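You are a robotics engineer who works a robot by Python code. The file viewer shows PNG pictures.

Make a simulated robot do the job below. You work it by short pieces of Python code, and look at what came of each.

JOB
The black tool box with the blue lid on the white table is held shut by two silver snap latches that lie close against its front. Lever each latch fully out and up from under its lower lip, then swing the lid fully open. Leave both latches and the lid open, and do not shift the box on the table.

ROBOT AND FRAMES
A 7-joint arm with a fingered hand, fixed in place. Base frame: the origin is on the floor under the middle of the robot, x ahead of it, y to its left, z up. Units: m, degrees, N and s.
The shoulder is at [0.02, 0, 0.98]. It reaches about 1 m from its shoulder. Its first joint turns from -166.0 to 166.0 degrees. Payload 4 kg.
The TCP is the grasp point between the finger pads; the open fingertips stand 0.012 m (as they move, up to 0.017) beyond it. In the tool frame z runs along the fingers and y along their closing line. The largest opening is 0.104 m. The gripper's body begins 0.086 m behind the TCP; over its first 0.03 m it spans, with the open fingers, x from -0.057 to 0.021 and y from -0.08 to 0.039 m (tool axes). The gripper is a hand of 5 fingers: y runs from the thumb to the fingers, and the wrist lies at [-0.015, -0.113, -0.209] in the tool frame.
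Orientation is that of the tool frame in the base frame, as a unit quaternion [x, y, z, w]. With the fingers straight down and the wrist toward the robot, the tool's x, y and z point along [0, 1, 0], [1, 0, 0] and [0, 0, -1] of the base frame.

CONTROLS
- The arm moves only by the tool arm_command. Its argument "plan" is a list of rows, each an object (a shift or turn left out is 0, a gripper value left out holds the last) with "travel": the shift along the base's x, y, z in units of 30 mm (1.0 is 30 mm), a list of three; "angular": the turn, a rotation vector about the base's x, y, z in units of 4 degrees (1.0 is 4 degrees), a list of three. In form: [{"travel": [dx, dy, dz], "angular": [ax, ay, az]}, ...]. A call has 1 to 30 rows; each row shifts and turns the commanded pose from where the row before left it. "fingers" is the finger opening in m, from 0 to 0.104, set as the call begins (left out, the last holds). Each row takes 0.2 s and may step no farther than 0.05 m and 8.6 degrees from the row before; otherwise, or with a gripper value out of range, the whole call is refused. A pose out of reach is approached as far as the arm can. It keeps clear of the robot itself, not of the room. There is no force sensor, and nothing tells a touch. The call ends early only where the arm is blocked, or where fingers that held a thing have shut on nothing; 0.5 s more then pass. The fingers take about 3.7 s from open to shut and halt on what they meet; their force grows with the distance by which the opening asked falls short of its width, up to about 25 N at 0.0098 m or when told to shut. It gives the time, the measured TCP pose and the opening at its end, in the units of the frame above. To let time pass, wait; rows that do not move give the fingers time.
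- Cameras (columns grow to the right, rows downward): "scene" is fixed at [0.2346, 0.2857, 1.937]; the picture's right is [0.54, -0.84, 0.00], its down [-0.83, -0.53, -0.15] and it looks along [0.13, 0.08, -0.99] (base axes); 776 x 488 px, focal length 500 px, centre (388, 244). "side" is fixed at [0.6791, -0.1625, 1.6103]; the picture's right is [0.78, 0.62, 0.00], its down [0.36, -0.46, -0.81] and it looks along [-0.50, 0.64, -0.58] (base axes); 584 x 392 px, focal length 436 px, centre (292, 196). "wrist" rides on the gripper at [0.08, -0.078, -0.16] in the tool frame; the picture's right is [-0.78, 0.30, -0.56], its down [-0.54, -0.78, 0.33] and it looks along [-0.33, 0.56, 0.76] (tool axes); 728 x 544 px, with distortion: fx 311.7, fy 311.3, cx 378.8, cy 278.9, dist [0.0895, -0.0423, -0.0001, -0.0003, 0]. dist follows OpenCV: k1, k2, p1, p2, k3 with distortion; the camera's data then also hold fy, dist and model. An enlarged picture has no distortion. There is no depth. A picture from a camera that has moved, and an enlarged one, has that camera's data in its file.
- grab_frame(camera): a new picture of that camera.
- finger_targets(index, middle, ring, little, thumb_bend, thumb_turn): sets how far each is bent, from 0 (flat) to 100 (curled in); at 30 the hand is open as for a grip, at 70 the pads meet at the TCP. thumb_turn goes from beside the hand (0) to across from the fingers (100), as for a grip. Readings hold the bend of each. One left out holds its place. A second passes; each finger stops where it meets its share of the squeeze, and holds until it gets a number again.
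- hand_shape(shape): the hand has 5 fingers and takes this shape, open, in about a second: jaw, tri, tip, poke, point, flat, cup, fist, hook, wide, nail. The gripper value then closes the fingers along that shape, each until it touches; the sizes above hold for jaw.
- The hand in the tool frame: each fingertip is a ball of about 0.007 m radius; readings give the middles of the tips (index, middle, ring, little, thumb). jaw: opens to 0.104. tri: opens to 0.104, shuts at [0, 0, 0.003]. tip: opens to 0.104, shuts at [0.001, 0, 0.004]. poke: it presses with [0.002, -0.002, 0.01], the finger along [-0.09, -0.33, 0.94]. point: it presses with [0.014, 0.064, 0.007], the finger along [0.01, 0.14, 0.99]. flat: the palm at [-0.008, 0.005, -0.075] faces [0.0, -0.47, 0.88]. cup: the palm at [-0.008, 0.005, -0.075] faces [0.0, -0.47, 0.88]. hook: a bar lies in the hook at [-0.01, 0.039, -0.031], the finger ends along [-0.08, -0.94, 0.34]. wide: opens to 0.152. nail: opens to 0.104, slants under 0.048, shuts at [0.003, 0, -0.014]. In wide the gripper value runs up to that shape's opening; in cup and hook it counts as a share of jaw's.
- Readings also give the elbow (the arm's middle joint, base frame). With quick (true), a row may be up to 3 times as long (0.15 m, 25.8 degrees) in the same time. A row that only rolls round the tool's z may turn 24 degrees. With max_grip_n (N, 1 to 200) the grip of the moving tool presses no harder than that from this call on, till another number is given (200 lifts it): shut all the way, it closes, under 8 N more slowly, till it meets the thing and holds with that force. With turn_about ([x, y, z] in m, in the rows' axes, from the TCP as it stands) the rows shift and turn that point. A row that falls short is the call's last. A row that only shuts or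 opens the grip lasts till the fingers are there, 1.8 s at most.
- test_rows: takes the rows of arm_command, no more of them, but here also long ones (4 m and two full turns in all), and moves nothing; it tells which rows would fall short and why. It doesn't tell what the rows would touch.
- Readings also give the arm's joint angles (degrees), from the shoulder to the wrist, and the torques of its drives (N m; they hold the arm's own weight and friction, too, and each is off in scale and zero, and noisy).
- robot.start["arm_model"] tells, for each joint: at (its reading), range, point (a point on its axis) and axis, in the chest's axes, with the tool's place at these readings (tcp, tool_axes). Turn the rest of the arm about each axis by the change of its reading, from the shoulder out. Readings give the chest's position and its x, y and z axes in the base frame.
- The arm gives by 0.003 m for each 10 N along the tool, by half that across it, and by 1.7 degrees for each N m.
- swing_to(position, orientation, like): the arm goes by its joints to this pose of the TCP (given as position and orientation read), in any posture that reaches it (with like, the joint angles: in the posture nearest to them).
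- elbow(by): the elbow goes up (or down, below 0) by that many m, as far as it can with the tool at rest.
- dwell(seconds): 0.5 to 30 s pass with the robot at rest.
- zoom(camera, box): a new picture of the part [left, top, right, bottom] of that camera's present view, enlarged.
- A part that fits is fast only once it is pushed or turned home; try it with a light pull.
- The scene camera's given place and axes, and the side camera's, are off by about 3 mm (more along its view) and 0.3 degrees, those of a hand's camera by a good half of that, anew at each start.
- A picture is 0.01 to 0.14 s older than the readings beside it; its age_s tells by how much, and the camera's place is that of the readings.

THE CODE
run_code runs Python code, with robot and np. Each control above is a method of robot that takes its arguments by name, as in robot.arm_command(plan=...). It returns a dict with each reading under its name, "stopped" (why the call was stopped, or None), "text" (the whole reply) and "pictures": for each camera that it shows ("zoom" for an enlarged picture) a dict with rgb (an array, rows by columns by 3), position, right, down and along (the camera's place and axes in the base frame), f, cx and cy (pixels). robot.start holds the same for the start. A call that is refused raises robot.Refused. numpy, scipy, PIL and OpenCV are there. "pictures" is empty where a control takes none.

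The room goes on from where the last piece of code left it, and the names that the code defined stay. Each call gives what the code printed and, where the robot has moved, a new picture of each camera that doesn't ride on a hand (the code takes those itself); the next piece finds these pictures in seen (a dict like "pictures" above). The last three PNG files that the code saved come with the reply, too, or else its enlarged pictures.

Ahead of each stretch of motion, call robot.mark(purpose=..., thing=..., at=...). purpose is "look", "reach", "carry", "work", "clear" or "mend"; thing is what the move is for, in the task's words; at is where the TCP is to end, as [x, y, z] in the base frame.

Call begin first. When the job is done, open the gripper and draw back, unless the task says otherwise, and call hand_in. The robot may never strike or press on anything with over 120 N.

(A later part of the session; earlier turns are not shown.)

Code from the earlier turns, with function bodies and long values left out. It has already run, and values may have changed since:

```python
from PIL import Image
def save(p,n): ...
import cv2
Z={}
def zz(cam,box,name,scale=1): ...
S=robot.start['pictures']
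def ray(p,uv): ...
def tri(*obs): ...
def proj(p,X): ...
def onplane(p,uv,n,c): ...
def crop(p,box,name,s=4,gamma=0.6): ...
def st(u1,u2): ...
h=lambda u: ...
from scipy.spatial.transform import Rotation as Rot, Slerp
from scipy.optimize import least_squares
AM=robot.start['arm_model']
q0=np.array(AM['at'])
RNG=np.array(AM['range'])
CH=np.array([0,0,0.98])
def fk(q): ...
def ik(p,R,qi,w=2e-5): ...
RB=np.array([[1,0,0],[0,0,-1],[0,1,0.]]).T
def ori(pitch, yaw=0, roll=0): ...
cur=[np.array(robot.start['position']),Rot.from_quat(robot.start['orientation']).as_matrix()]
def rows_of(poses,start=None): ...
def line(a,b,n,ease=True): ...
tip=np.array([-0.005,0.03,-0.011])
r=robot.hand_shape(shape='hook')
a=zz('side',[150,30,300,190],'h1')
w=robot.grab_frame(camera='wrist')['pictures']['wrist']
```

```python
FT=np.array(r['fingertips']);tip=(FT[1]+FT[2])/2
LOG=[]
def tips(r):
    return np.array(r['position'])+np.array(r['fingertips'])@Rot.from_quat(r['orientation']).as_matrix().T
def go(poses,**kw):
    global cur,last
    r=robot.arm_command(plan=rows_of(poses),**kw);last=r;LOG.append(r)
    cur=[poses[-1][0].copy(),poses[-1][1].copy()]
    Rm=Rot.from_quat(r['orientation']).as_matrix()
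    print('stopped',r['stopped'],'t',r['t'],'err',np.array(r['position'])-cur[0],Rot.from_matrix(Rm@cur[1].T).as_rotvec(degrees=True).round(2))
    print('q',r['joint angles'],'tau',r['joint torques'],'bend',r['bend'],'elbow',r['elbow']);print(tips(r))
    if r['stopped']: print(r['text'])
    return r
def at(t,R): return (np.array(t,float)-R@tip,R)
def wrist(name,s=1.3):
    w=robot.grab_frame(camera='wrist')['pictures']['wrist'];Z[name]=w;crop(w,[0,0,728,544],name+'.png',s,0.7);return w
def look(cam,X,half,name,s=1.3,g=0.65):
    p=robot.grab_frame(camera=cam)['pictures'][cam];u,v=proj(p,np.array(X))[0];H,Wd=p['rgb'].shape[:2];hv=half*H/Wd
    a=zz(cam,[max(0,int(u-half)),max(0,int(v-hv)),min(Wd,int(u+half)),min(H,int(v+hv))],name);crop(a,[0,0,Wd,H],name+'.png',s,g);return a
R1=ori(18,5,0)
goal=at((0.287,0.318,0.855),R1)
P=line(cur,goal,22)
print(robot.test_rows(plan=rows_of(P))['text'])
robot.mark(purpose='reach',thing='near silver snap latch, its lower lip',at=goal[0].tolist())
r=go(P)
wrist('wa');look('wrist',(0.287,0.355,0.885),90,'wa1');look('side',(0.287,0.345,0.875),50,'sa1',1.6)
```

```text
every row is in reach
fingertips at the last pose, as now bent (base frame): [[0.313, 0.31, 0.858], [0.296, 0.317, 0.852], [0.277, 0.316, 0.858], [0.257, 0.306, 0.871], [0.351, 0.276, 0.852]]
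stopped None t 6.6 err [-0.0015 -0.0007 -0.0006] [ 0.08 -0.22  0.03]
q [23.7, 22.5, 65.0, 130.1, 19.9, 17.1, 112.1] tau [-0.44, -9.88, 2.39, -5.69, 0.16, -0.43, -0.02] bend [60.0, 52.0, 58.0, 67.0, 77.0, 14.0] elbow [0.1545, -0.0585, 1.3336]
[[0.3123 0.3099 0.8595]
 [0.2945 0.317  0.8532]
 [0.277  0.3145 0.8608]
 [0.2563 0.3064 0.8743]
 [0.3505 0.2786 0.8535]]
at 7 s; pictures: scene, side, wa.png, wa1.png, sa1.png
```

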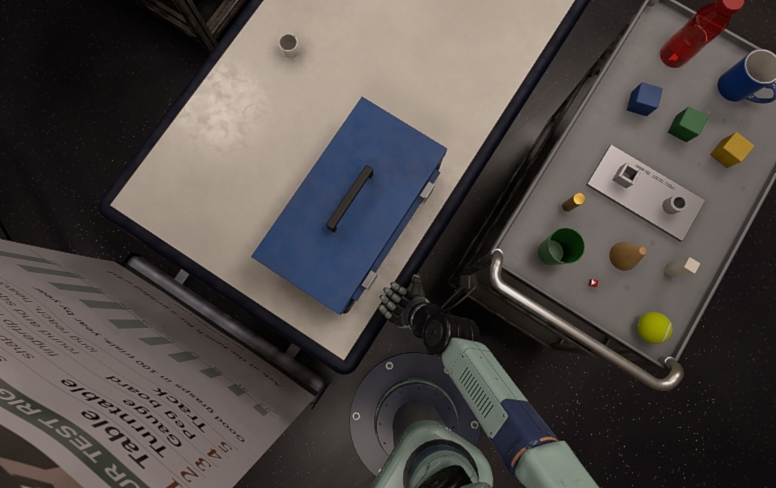

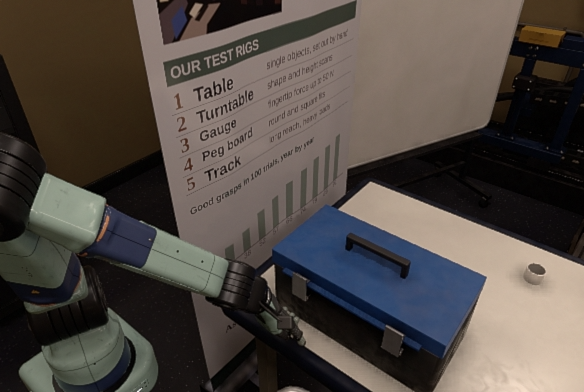

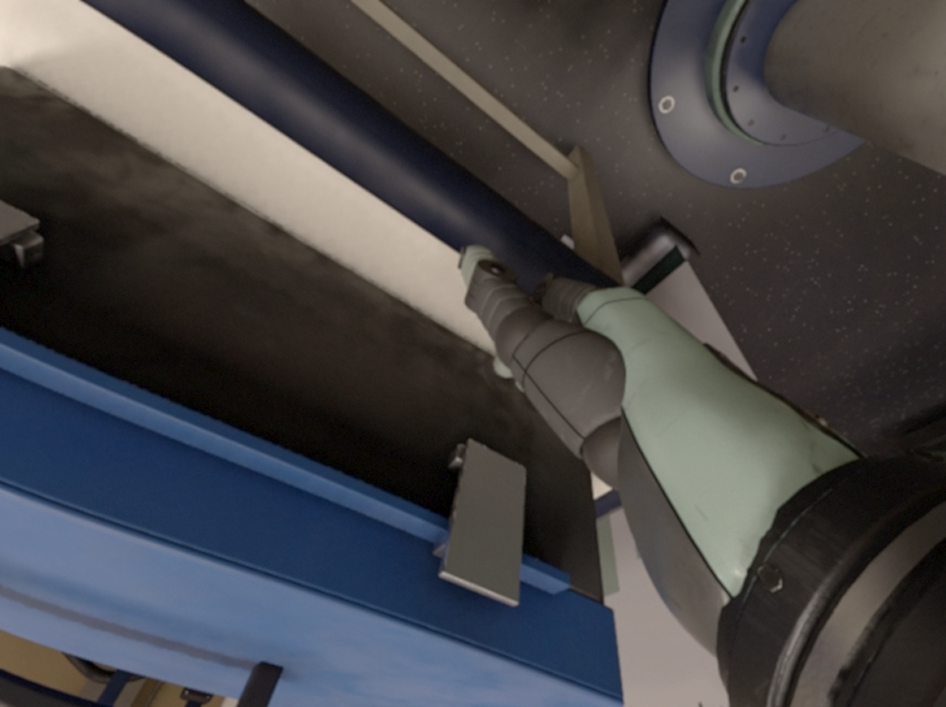

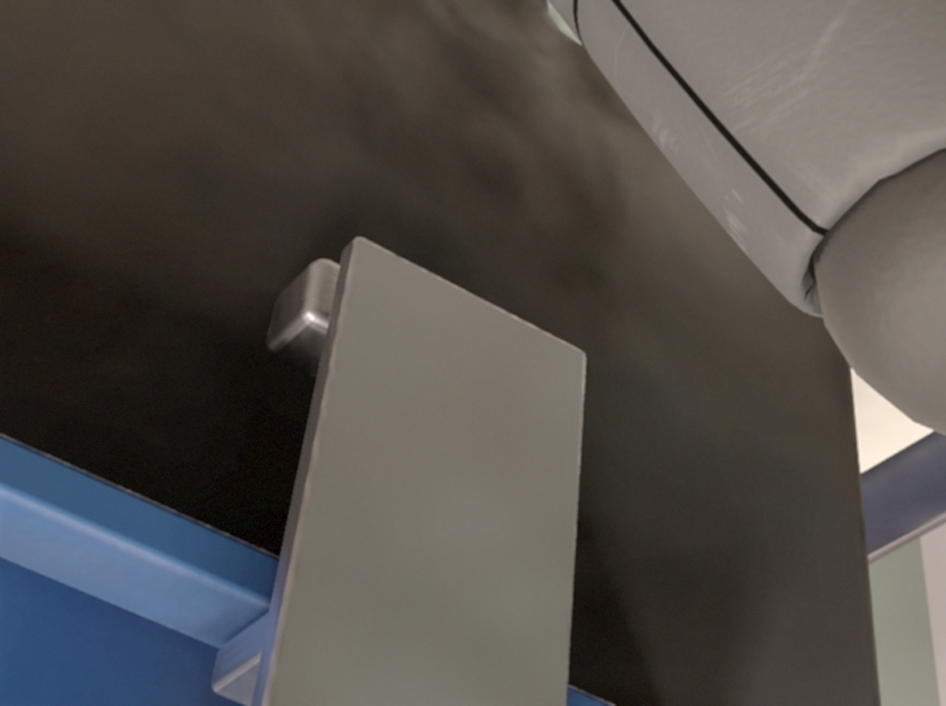

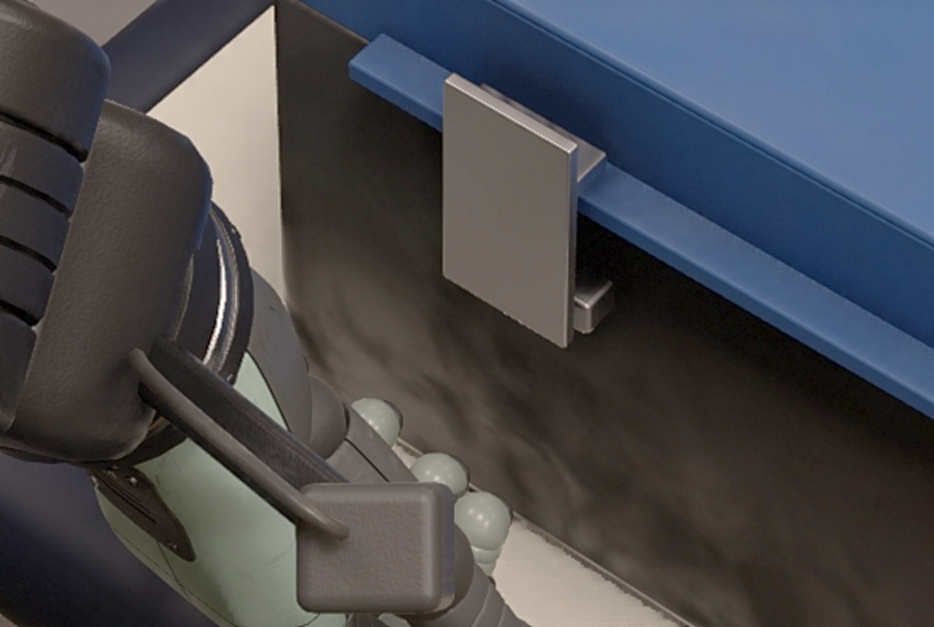

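```python
a=zz('wrist',[0,130,90,230],'wa2');crop(a,[0,0,728,544],'wa2.png',1.3,0.55)
a=zz('wrist',[300,325,440,480],'wa3');crop(a,[0,0,728,544],'wa3.png',1.5,0.55)
a=look('scene',(0.287,0.335,0.875),45,'ta1',1.4)
print(proj(a,tips(r))*1.4); print(proj(Z['sa1'],tips(r))*1.6)
```

```text
[[ 747.8322  311.5858]
 [ 660.6152  376.1323]
 [ 619.5105  464.1864]
 [ 594.765   585.9862]
 [1007.8971  228.2587]]
[[467.4387 509.4867]
 [426.0437 468.7289]
 [360.4057 416.4708]
 [268.1371 355.4579]
 [516.766  706.9405]]
at 7 s; pictures: wa2.png, wa3.png, ta1.png
```

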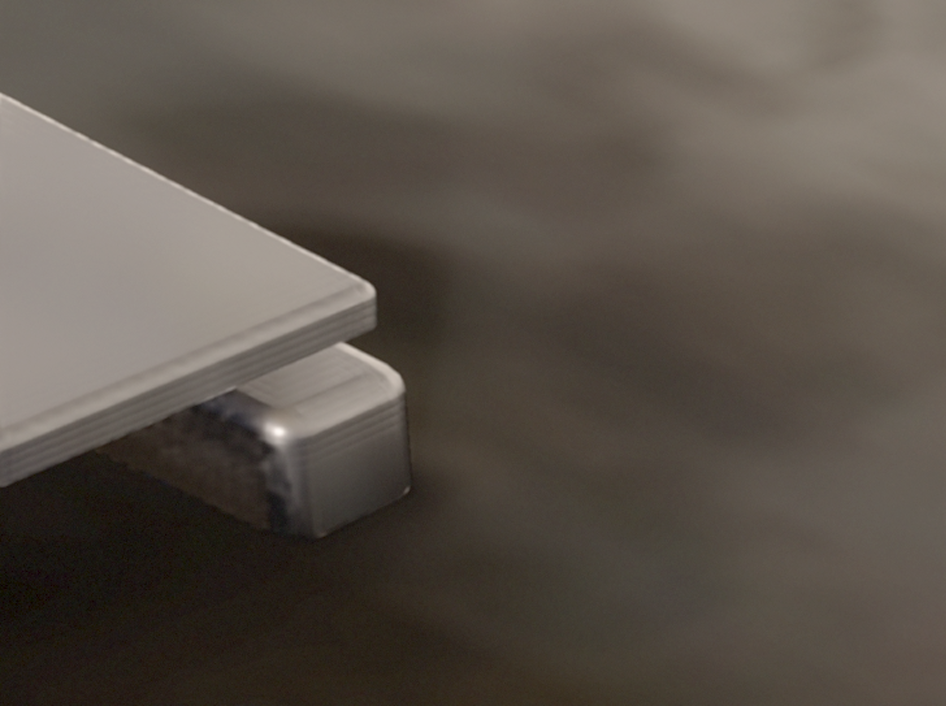

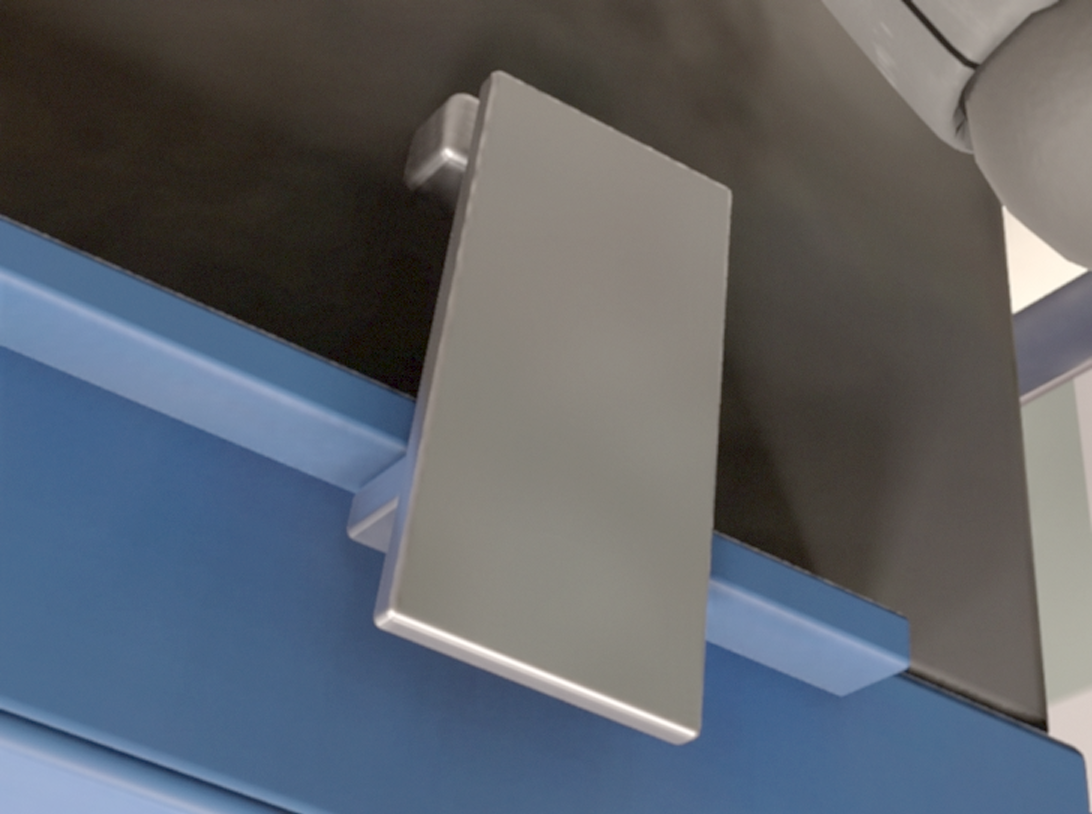

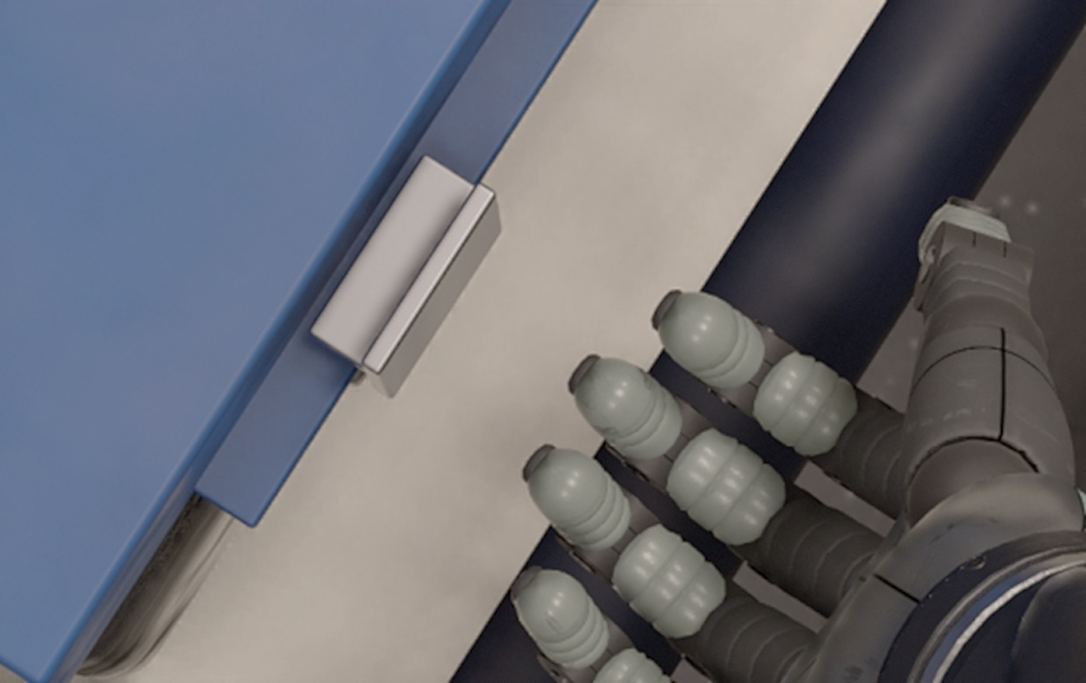

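```python
q=lambda u,s:((u[0]+.5)/s-.5,(u[1]+.5)/s-.5)
T=tips(r)
for i,(u1,u2) in enumerate([((697,327),(482,519)),((611,394),(439,479)),((565,485),(373,425))]):
    x,e=tri((Z['ta1'],q(u1,1.4)),(Z['sa1'],q(u2,1.6)));print(x,e,T[i]-x)
C={'TL':((380,374),(444,82),(701,733),(410,577)),'TR':((495,193),(569,154),(391,612),(742,210)),'BL':((392,398),(443,275),(732,189),(533,677)),'BR':((502,230),(565,348),(497,69),(828,343))}
for n,(a,b,c,d) in C.items():
    print(n,*tri((Z['ta1'],q(a,1.4)),(Z['sa1'],q(b,1.6))),'| wrist pair',*tri((Z['wa3'],q(c,1.5)),(Z['w1b'],q(d,1.5))))
# plate model fitted in the near wrist view
def model(p): 
    x,y,z=p;return np.array([[x-.018,y,z+.066],[x+.018,y,z+.066],[x-.018,y,z],[x+.018,y,z]])
obs=np.array([q(C[n][2],1.5) for n in C])
s=least_squares(lambda p:(proj(Z['wa3'],model(p))-obs).ravel(),[0.287,0.355,0.866]);print(s.x,s.fun)
xr=s.x[0]+0.018
for n,u in {'plate bot back':(481,85),'block top front':(449,153),'block top back':(405,188),'block bot front':(459,90),'hook top back':(349,538),'hook bot back':(355,496),'plate top back':(374,624)}.items(): print(n,onplane(Z['wa3'],q(u,1.5),[1,0,0],xr))
p0=onplane(Z['wa2'],q((376,288),1.3),[0,1,0],s.x[1]-0.0006);print('L2 BL',p0)
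for n,u in {'plate bot back':(377,328),'block top front':(284,440),'block top back':(300,545),'block bot front':(406,380),'block bot back':(413,491)}.items(): print(n,onplane(Z['wa2'],q(u,1.3),[1,0,0],p0[0]))
```

```text
[0.3076 0.3179 0.8444] [0.0021, 0.0021] [ 0.0046 -0.0081  0.0151]
[0.2894 0.3248 0.8379] [0.0021, 0.0021] [ 0.0051 -0.0078  0.0153]
[0.2709 0.3228 0.8452] [0.0022, 0.0022] [ 0.0061 -0.0083  0.0156]
TL [0.2668 0.3556 0.9306] [0.0018, 0.0018] | wrist pair [0.2736 0.3497 0.9437] [0.0001, 0.0001]
TR [0.3025 0.3558 0.9303] [0.0018, 0.0018] | wrist pair [0.3088 0.3498 0.944 ] [0.0001, 0.0001]
BL [0.2663 0.356  0.8649] [0.0017, 0.0017] | wrist pair [0.2734 0.3499 0.8798] [0.0002, 0.0002]
BR [0.3023 0.356  0.8648] [0.0022, 0.0022] | wrist pair [0.3088 0.3499 0.88  ] [0.0001, 0.0001]
[0.2885 0.3546 0.8757] [-1.3484  0.8341  0.4363 -0.205  -0.4154 -0.4668  1.4888 -0.3161]
plate bot back [0.3065 0.3591 0.8756]
block top front [0.3065 0.3644 0.883 ]
block top back [0.3065 0.3761 0.882 ]
block bot front [0.3065 0.3656 0.8724]
hook top back [0.3065 0.3688 0.93  ]
hook bot back [0.3065 0.3697 0.9251]
plate top back [0.3065 0.358  0.9419]
L2 BL [0.4949 0.354  0.8767]
plate bot back [0.4949 0.3575 0.8768]
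block top front [0.4949 0.3636 0.8841]
block top back [0.4949 0.3737 0.8839]
block bot front [0.4949 0.3632 0.875 ]
block bot back [0.4949 0.3738 0.8751]
at 7 s; pictures: none, as the robot has not moved
```

```python
OFF=np.array([0.0055,-0.0072,0.015])
print(r['fingertips'])
tip=np.array(r['fingertips'][2])
print('now',cur[0]+cur[1]@tip)
pts=[(0.280,0.324,0.862),(0.2815,0.336,0.864),(0.2825,0.346,0.866),(0.283,0.353,0.8675),(0.283,0.357,0.8695),(0.283,0.358,0.872),(0.283,0.358,0.8745)]
P=[at(p,R1) for p in pts]
robot.mark(purpose='reach',thing='near silver snap latch, under its lower lip',at=P[-1][0].tolist())
r=go(P);print(r['fingertips'])
def views(X,n=''):
    X=np.array(X);look('wrist',X,90,'wv'+n);look('side',X-OFF,50,'sv'+n,1.6);look('scene',X-OFF,45,'tv'+n,1.3)
views((0.29,0.345,0.89))
```

```text
[[0.0079, 0.0331, -0.0172], [-0.0104, 0.0373, -0.01], [-0.0276, 0.0313, -0.0161], [-0.0475, 0.0214, -0.0297], [0.0487, 0.0475, -0.0418]]
now [0.2785 0.3152 0.8616]
stopped None t 8.4 err [-0.001  -0.0033 -0.0025] [-0.17 -0.09  0.25]
q [11.1, 21.2, 57.4, 124.8, 19.0, 18.4, 118.4] tau [-0.51, -12.25, 3.55, -7.38, 0.45, -0.66, -0.04] bend [60.0, 52.0, 58.0, 67.0, 77.0, 14.0] elbow [0.1535, -0.0257, 1.3319]
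[[0.3174 0.35   0.8707]
 [0.3    0.356  0.8645]
 [0.2822 0.3545 0.872 ]
 [0.2615 0.3464 0.8856]
 [0.3558 0.3188 0.8648]]
[[0.0079, 0.0331, -0.0172], [-0.01, 0.0376, -0.0109], [-0.0276, 0.0313, -0.0161], [-0.0475, 0.0214, -0.0297], [0.0487, 0.0475, -0.0418]]
at 8 s; pictures: scene, side, wv.png, sv.png, tv.png
```

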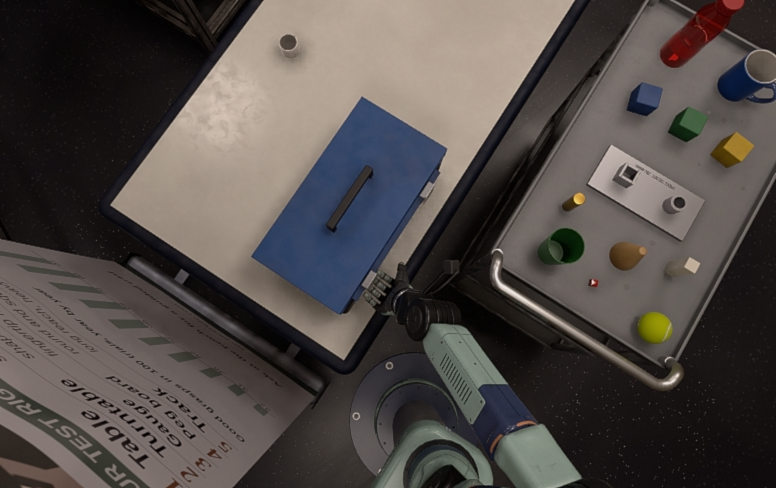

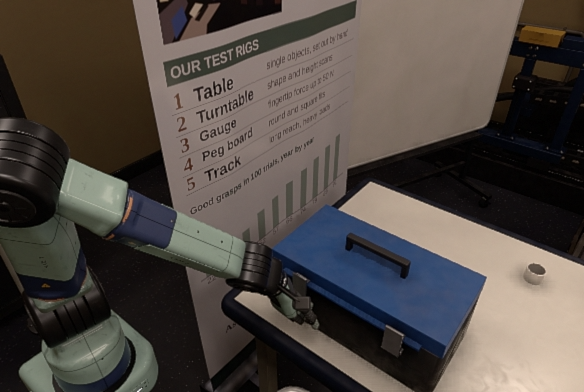

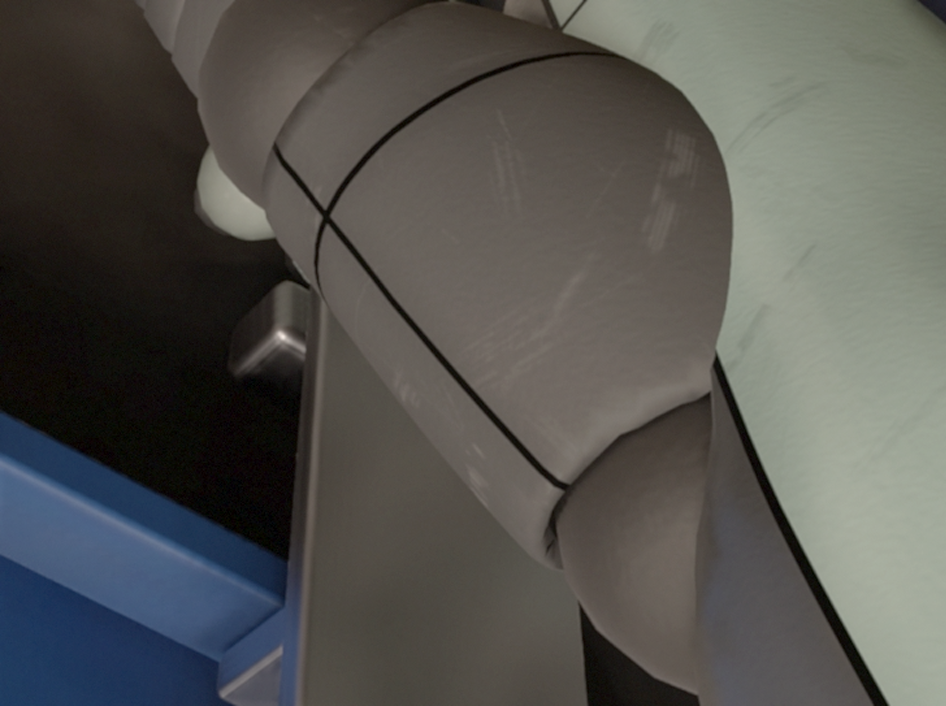

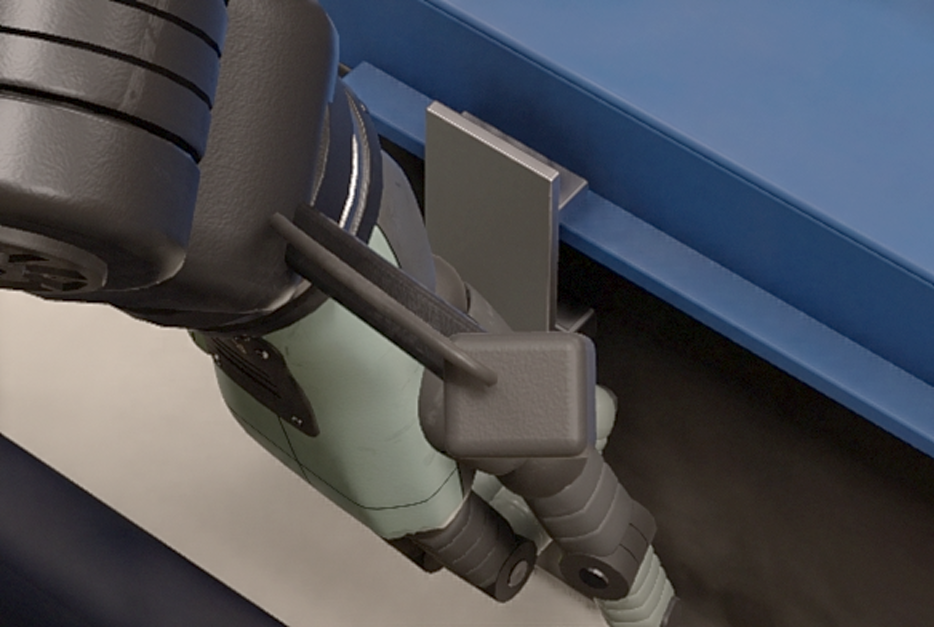

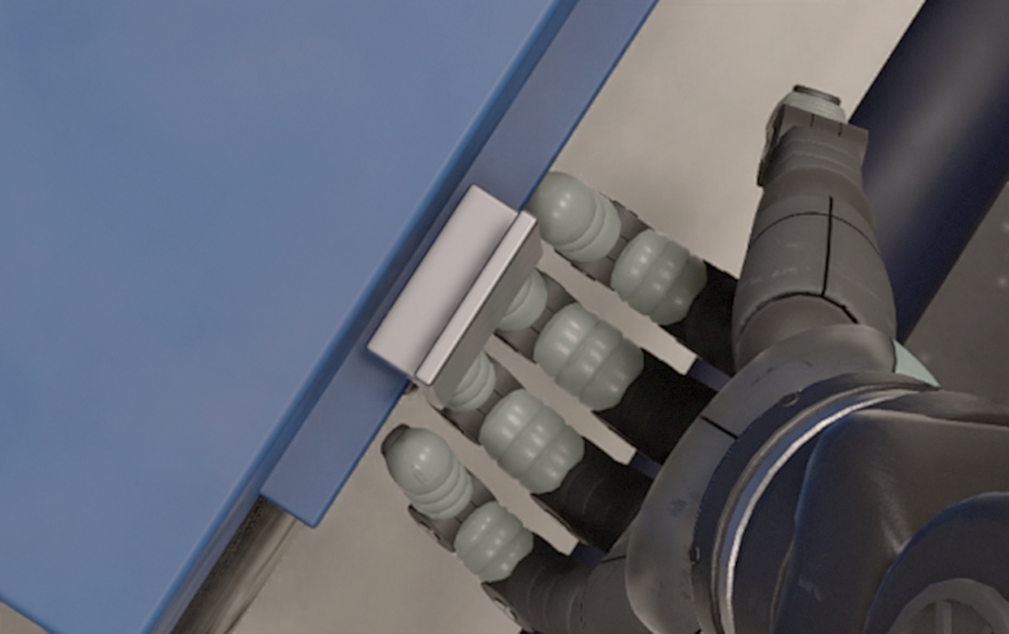

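```python
def boxshift():
    out=[]
    for name,cam,box,roi in [('t2','scene',[380,135,470,215],(380,0,600,200)),('ref_bl','scene',[225,230,305,290],(100,60,500,420)),('ref_s','side',[420,330,490,390],(60,100,420,380))]:
        if name not in Z: continue
        p=robot.zoom(camera=cam,box=box)['pictures']['zoom']
        g=lambda p:cv2.GaussianBlur(cv2.cvtColor(np.asarray(p['rgb']).astype('uint8'),cv2.COLOR_RGB2GRAY).astype('float32'),(0,0),1.5)[roi[1]:roi[3],roi[0]:roi[2]]
        try:
            c,M=cv2.findTransformECC(g(Z[name]),g(p),np.eye(2,3,dtype='float32'),cv2.MOTION_TRANSLATION);out.append((name,round(c,3),(M[:,2]/p['f']*1000).round(2)))
        except Exception as e: out.append((name,'fail'))
    print('box shift mm',out)
boxshift()
zz('scene',[225,230,305,290],'ref_bl');zz('side',[420,330,490,390],'ref_s')
T=tips(r)
print('index seen',onplane(Z['tv'],q((562,205),1.3),[0,0,1],T[0][2]-OFF[2])+OFF,T[0])
print('little seen',onplane(Z['tv'],q((418,458),1.3),[0,0,1],T[3][2]-OFF[2])+OFF,T[3])
a=look('wrist',(0.295,0.35,0.9),130,'wv',1.5)
im=np.array(Image.open('wv.png'))
for u in proj(a,np.vstack([model([0.29,0.349,0.880]),T[:3]]))*1.5: cv2.circle(im,(int(u[0]),int(u[1])),4,(255,0,0),1)
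Image.fromarray(im).save('wv.png')
def jac(qq):
    p,R,_=fk(qq);J=[]
    for i in range(7):
        d=np.array(qq,float);d[i]+=0.01;a,b,_=fk(d);J.append(((a+b@tip)-(p+R@tip))/np.radians(0.01))
    return np.array(J)
print(jac(r['joint angles']))
```

```text
box shift mm [('t2', 1.0, array([-0.04, -0.01], dtype=float32))]
index seen [0.3165 0.35   0.8707] [0.3174 0.35   0.8707]
little seen [0.2599 0.3461 0.8856] [0.2615 0.3464 0.8856]
[[ 0.3553 -0.2621  0.    ]
 [-0.1044  0.0205 -0.1887]
 [-0.3239  0.2821  0.1444]
 [-0.4296 -0.2686 -0.3411]
 [-0.0302  0.0665  0.0468]
 [-0.2199 -0.082  -0.0573]
 [ 0.0015  0.0103  0.0072]]
at 8 s; pictures: ref_bl.png, ref_s.png, wv.png
```

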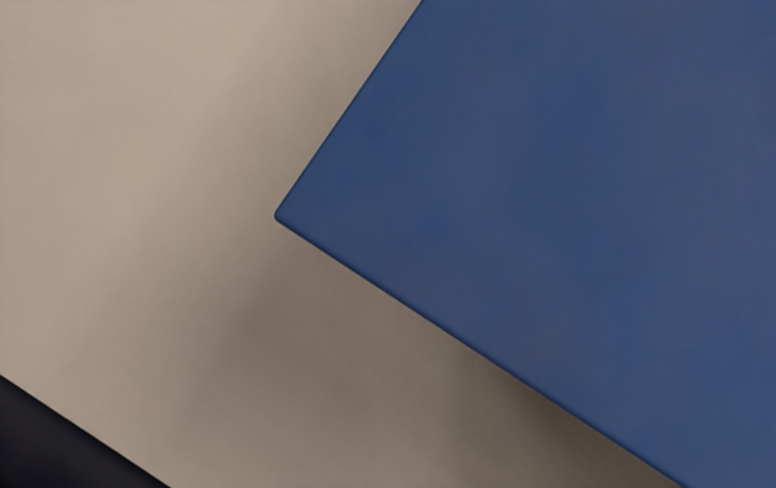

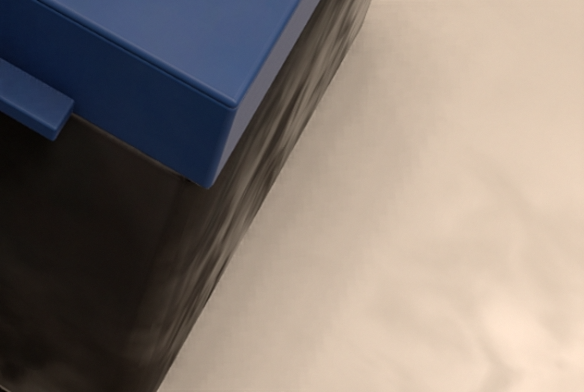

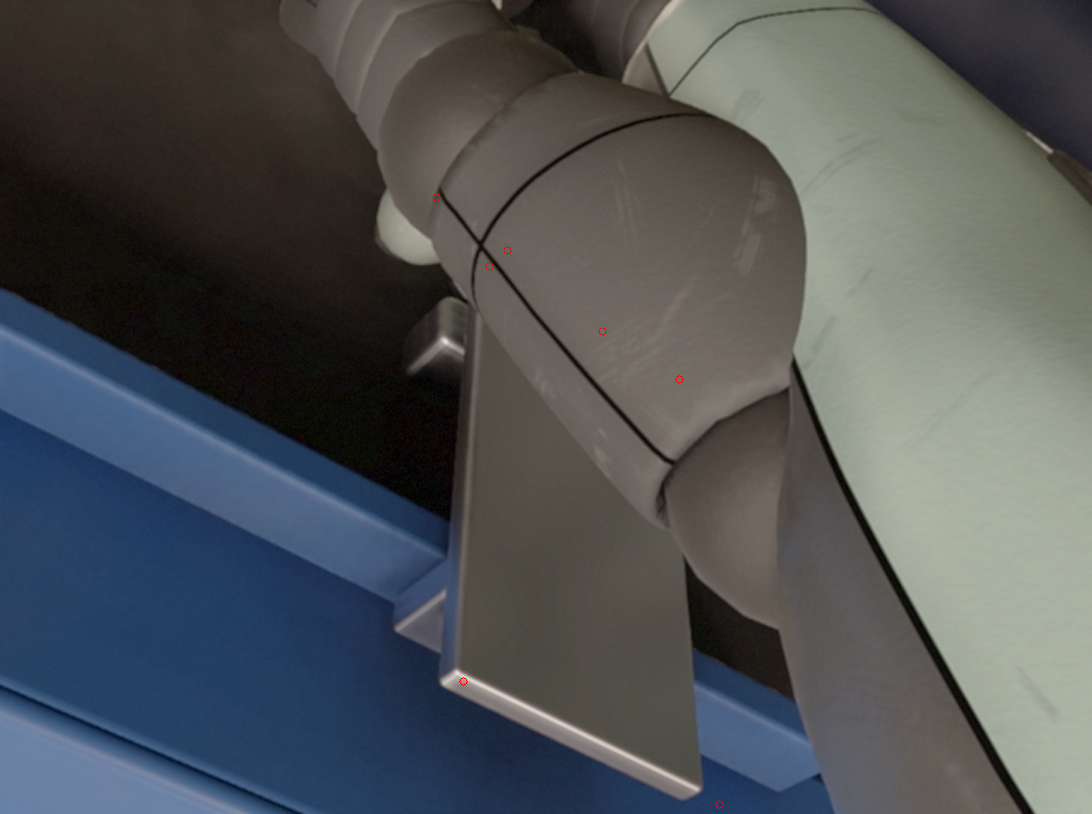

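```python
pts=[(0.283,0.356,0.8765),(0.283,0.353,0.8775),(0.283,0.350,0.878),(0.283,0.347,0.8785),(0.283,0.344,0.879)]
P=[at(p,R1) for p in pts]
robot.mark(purpose='work',thing='near silver snap latch: lever it out and up',at=P[-1][0].tolist())
r=go(P);print(r['fingertips']);boxshift()
def views(X,n=''):
    X=np.array(X);look('wrist',X+[0.005,0.005,0.01],130,'wv'+n,1.5);look('side',X-OFF,50,'sv'+n,1.6);look('scene',X-OFF,45,'tv'+n,1.3)
views((0.29,0.345,0.89))
```

```text
stopped None t 10.0 err [ 0.     -0.0013 -0.0011] [-0.01 -0.19  0.19]
q [16.2, 20.2, 60.7, 125.9, 20.8, 19.5, 115.5] tau [0.08, -11.68, 3.14, -6.85, 0.41, -0.49, -0.07] bend [60.0, 53.0, 58.0, 67.0, 77.0, 14.0] elbow [0.1438, -0.0385, 1.3377]
[[0.3184 0.338  0.8766]
 [0.3015 0.3459 0.8713]
 [0.2832 0.3426 0.8778]
 [0.2625 0.3344 0.8914]
 [0.3568 0.3069 0.8706]]
[[0.0079, 0.0331, -0.0172], [-0.0096, 0.0361, -0.0095], [-0.0276, 0.0313, -0.0161], [-0.0475, 0.0214, -0.0297], [0.0487, 0.0475, -0.0418]]
box shift mm [('t2', 0.999, array([-0.13,  0.  ], dtype=float32)), ('ref_bl', 1.0, array([-0.24, -0.22], dtype=float32)), ('ref_s', 1.0, array([-0.02, -0.08], dtype=float32))]
at 10 s; pictures: scene, side, wv.png, sv.png, tv.png
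```

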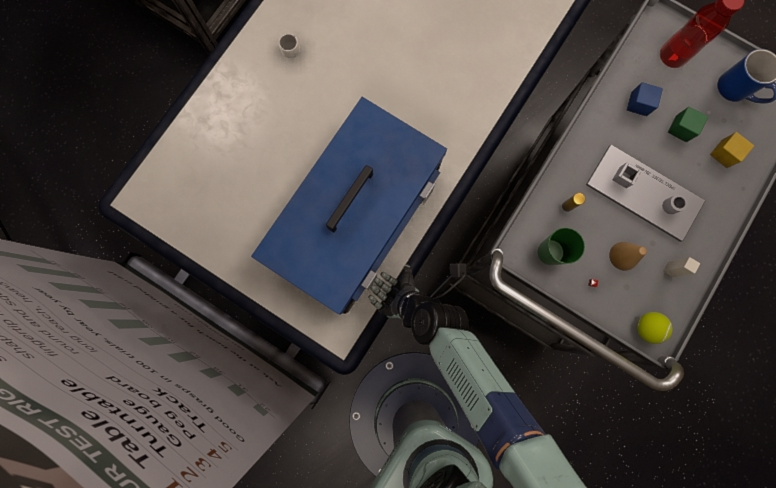

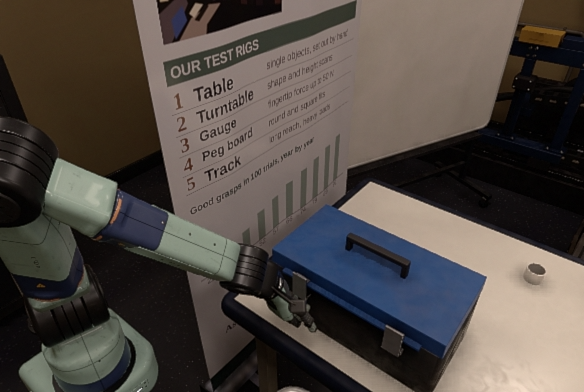

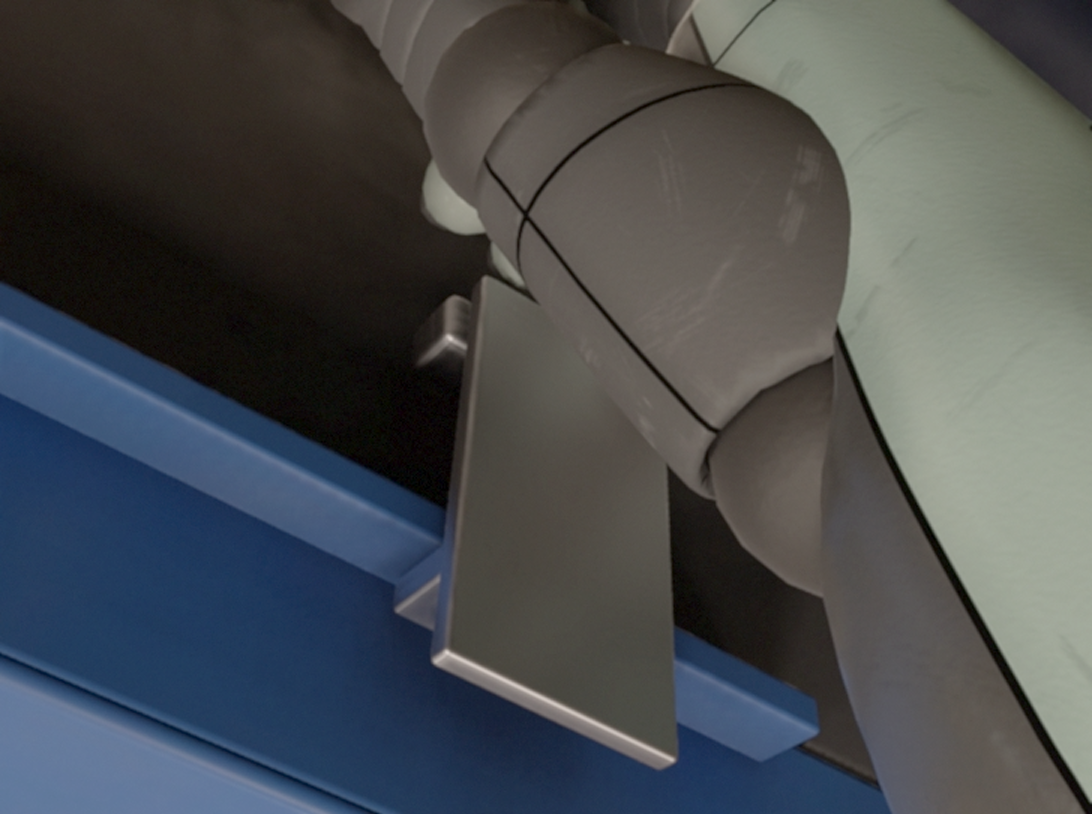

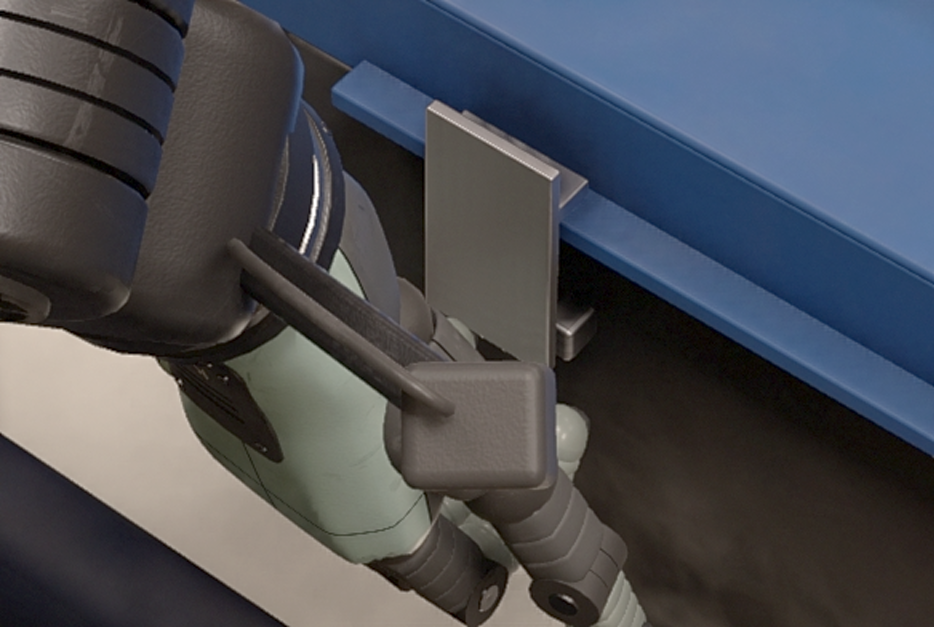

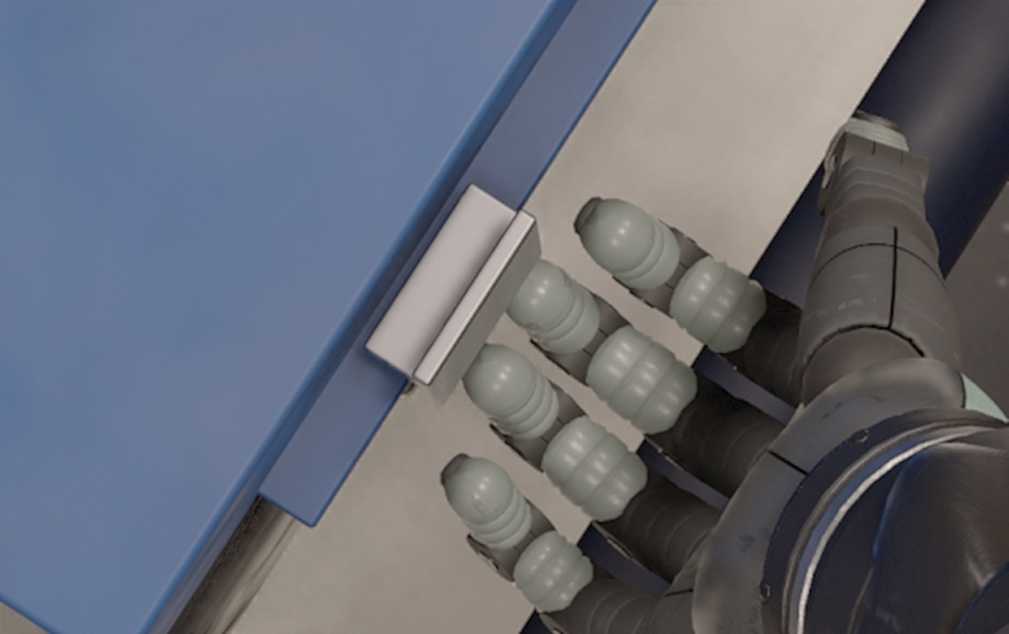

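```python
pts=[(0.2835,0.3435,0.874,7),(0.284,0.345,0.870,10),(0.284,0.350,0.868,13),(0.284,0.356,0.868,15),(0.284,0.359,0.870,15),(0.284,0.3595,0.8735,15),(0.284,0.3595,0.877,15)]
P=[at(p[:3],ori(18,p[3])) for p in pts];R1=ori(18,15)
robot.mark(purpose='mend',thing='near silver snap latch, under its lower lip',at=P[-1][0].tolist())
r=go(P);print(r['fingertips']);boxshift()
views((0.29,0.345,0.89))
```

```text
stopped None t 12.1 err [-0.0009 -0.0024 -0.0012] [ 0.24 -0.35  0.  ]
q [5.2, 16.2, 52.5, 127.3, 23.2, 13.1, 126.2] tau [-0.41, -11.63, 2.91, -7.35, 0.38, -0.93, -0.03] bend [60.0, 53.0, 56.0, 67.0, 77.0, 14.0] elbow [0.1246, -0.0116, 1.3441]
[[0.3171 0.3465 0.8743]
 [0.3019 0.3572 0.869 ]
 [0.2835 0.3581 0.8735]
 [0.2614 0.3528 0.889 ]
 [0.3494 0.3091 0.8683]]
[[0.0079, 0.0331, -0.0172], [-0.0096, 0.0361, -0.0095], [-0.0276, 0.033, -0.0146], [-0.0475, 0.0214, -0.0297], [0.0487, 0.0475, -0.0418]]
box shift mm [('t2', 0.997, array([-0.36,  0.14], dtype=float32)), ('ref_bl', 0.999, array([-0.95, -0.79], dtype=float32)), ('ref_s', 1.0, array([-0.18, -0.22], dtype=float32))]
at 12 s; pictures: scene, side, wv.png, sv.png, tv.png
```

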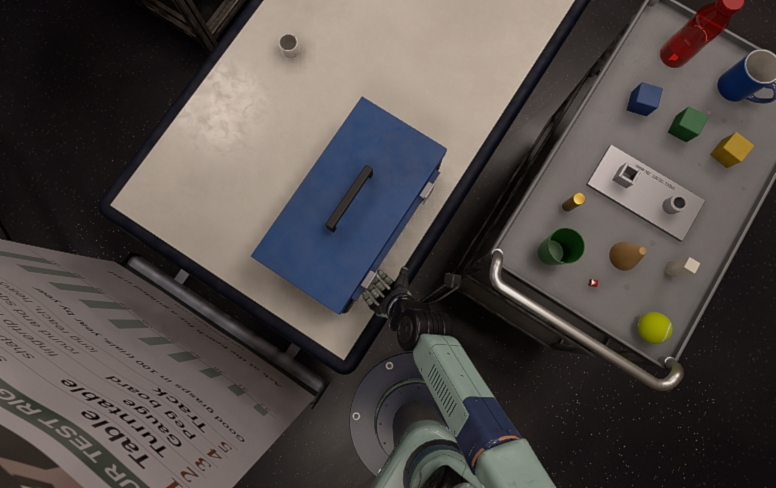

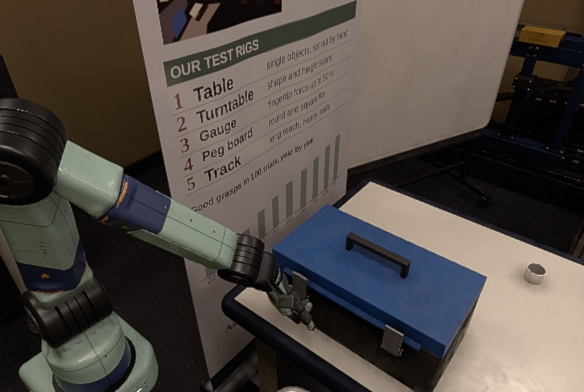

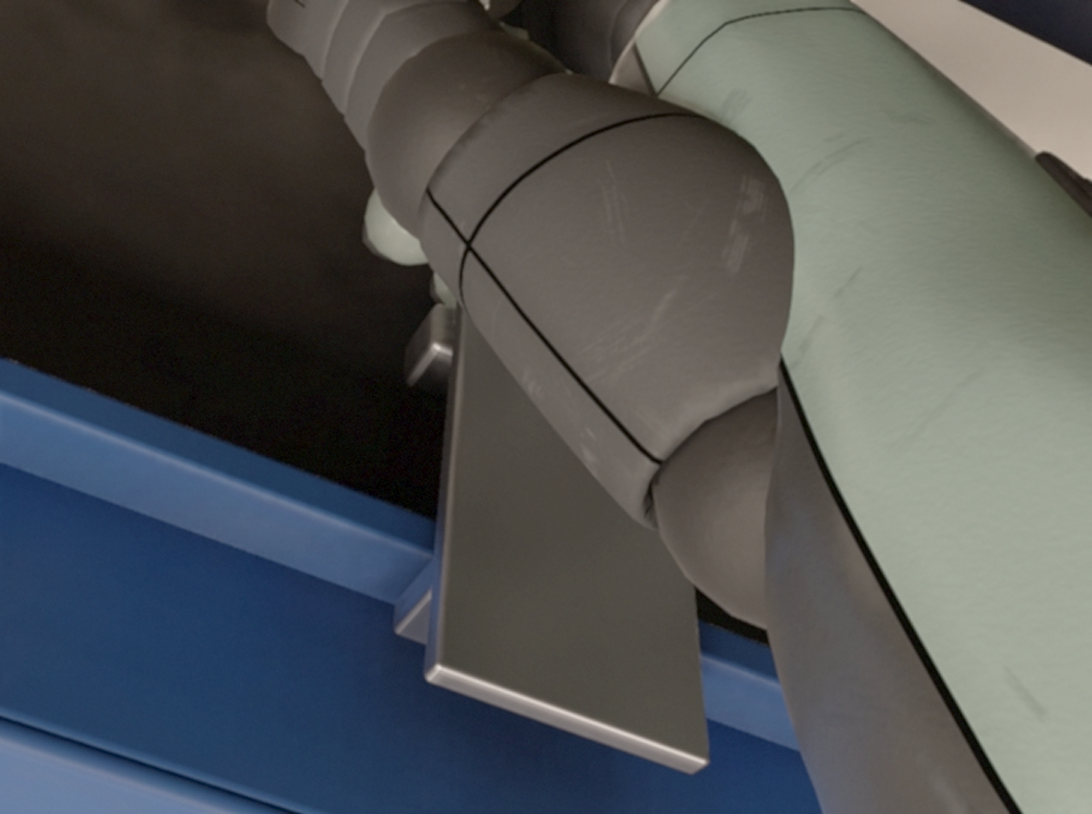

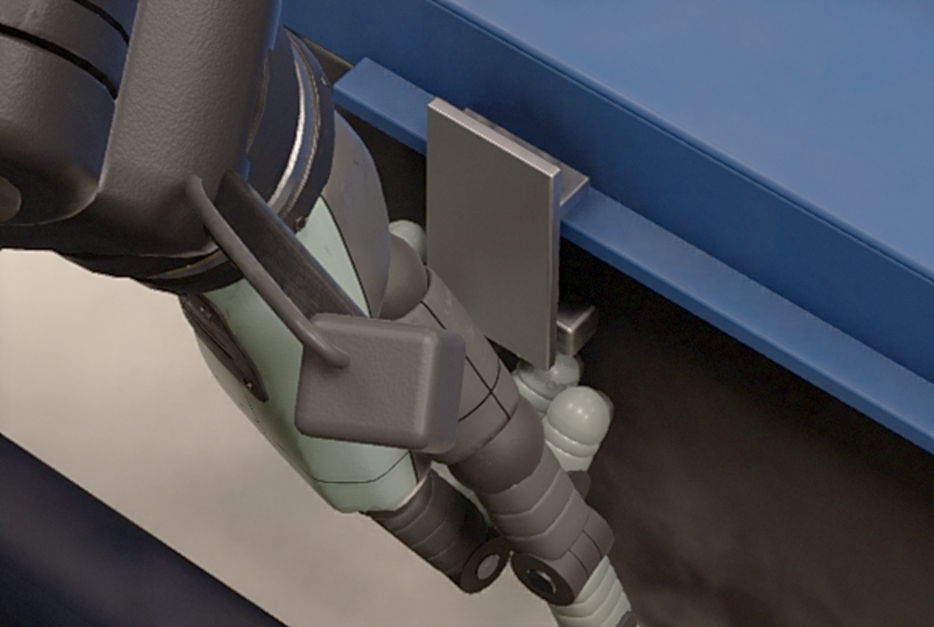

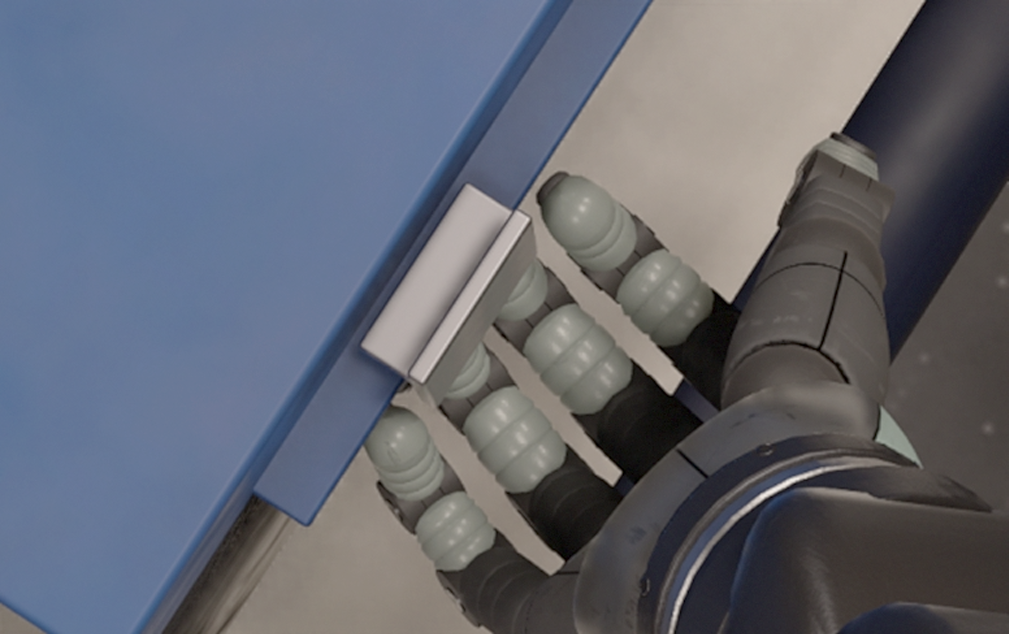

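```python
prev={k:Z[k] for k in ['sv','tv']}
pts=[(0.284,0.357,0.878),(0.284,0.354,0.8785),(0.284,0.351,0.879)]
P=[at(p,R1) for p in pts]
robot.mark(purpose='work',thing='near silver snap latch: lever it out and up',at=P[-1][0].tolist())
r=go(P);print(r['fingertips']);boxshift()
views((0.29,0.345,0.89))
```

```text
stopped None t 13.3 err [ 0.0004 -0.0003 -0.0014] [ 0.4  -0.37 -0.  ]
q [8.3, 15.6, 54.8, 128.0, 24.7, 13.4, 124.2] tau [0.0, -11.15, 2.15, -7.92, 0.24, -0.91, -0.05] bend [60.0, 53.0, 56.0, 67.0, 77.0, 14.0] elbow [0.1208, -0.0139, 1.3466]
[[0.3184 0.3402 0.876 ]
 [0.3032 0.3509 0.8708]
 [0.2848 0.3518 0.8752]
 [0.2627 0.3464 0.8907]
 [0.3507 0.3027 0.8699]]
[[0.0079, 0.0331, -0.0172], [-0.0096, 0.0361, -0.0095], [-0.0276, 0.033, -0.0146], [-0.0475, 0.0214, -0.0297], [0.0487, 0.0475, -0.0418]]
box shift mm [('t2', 0.999, array([0.87, 0.96], dtype=float32)), ('ref_bl', 0.999, array([2.68, 3.82], dtype=float32)), ('ref_s', 0.998, array([-1.33,  0.56], dtype=float32))]
at 13 s; pictures: scene, side, wv.png, sv.png, tv.png
```

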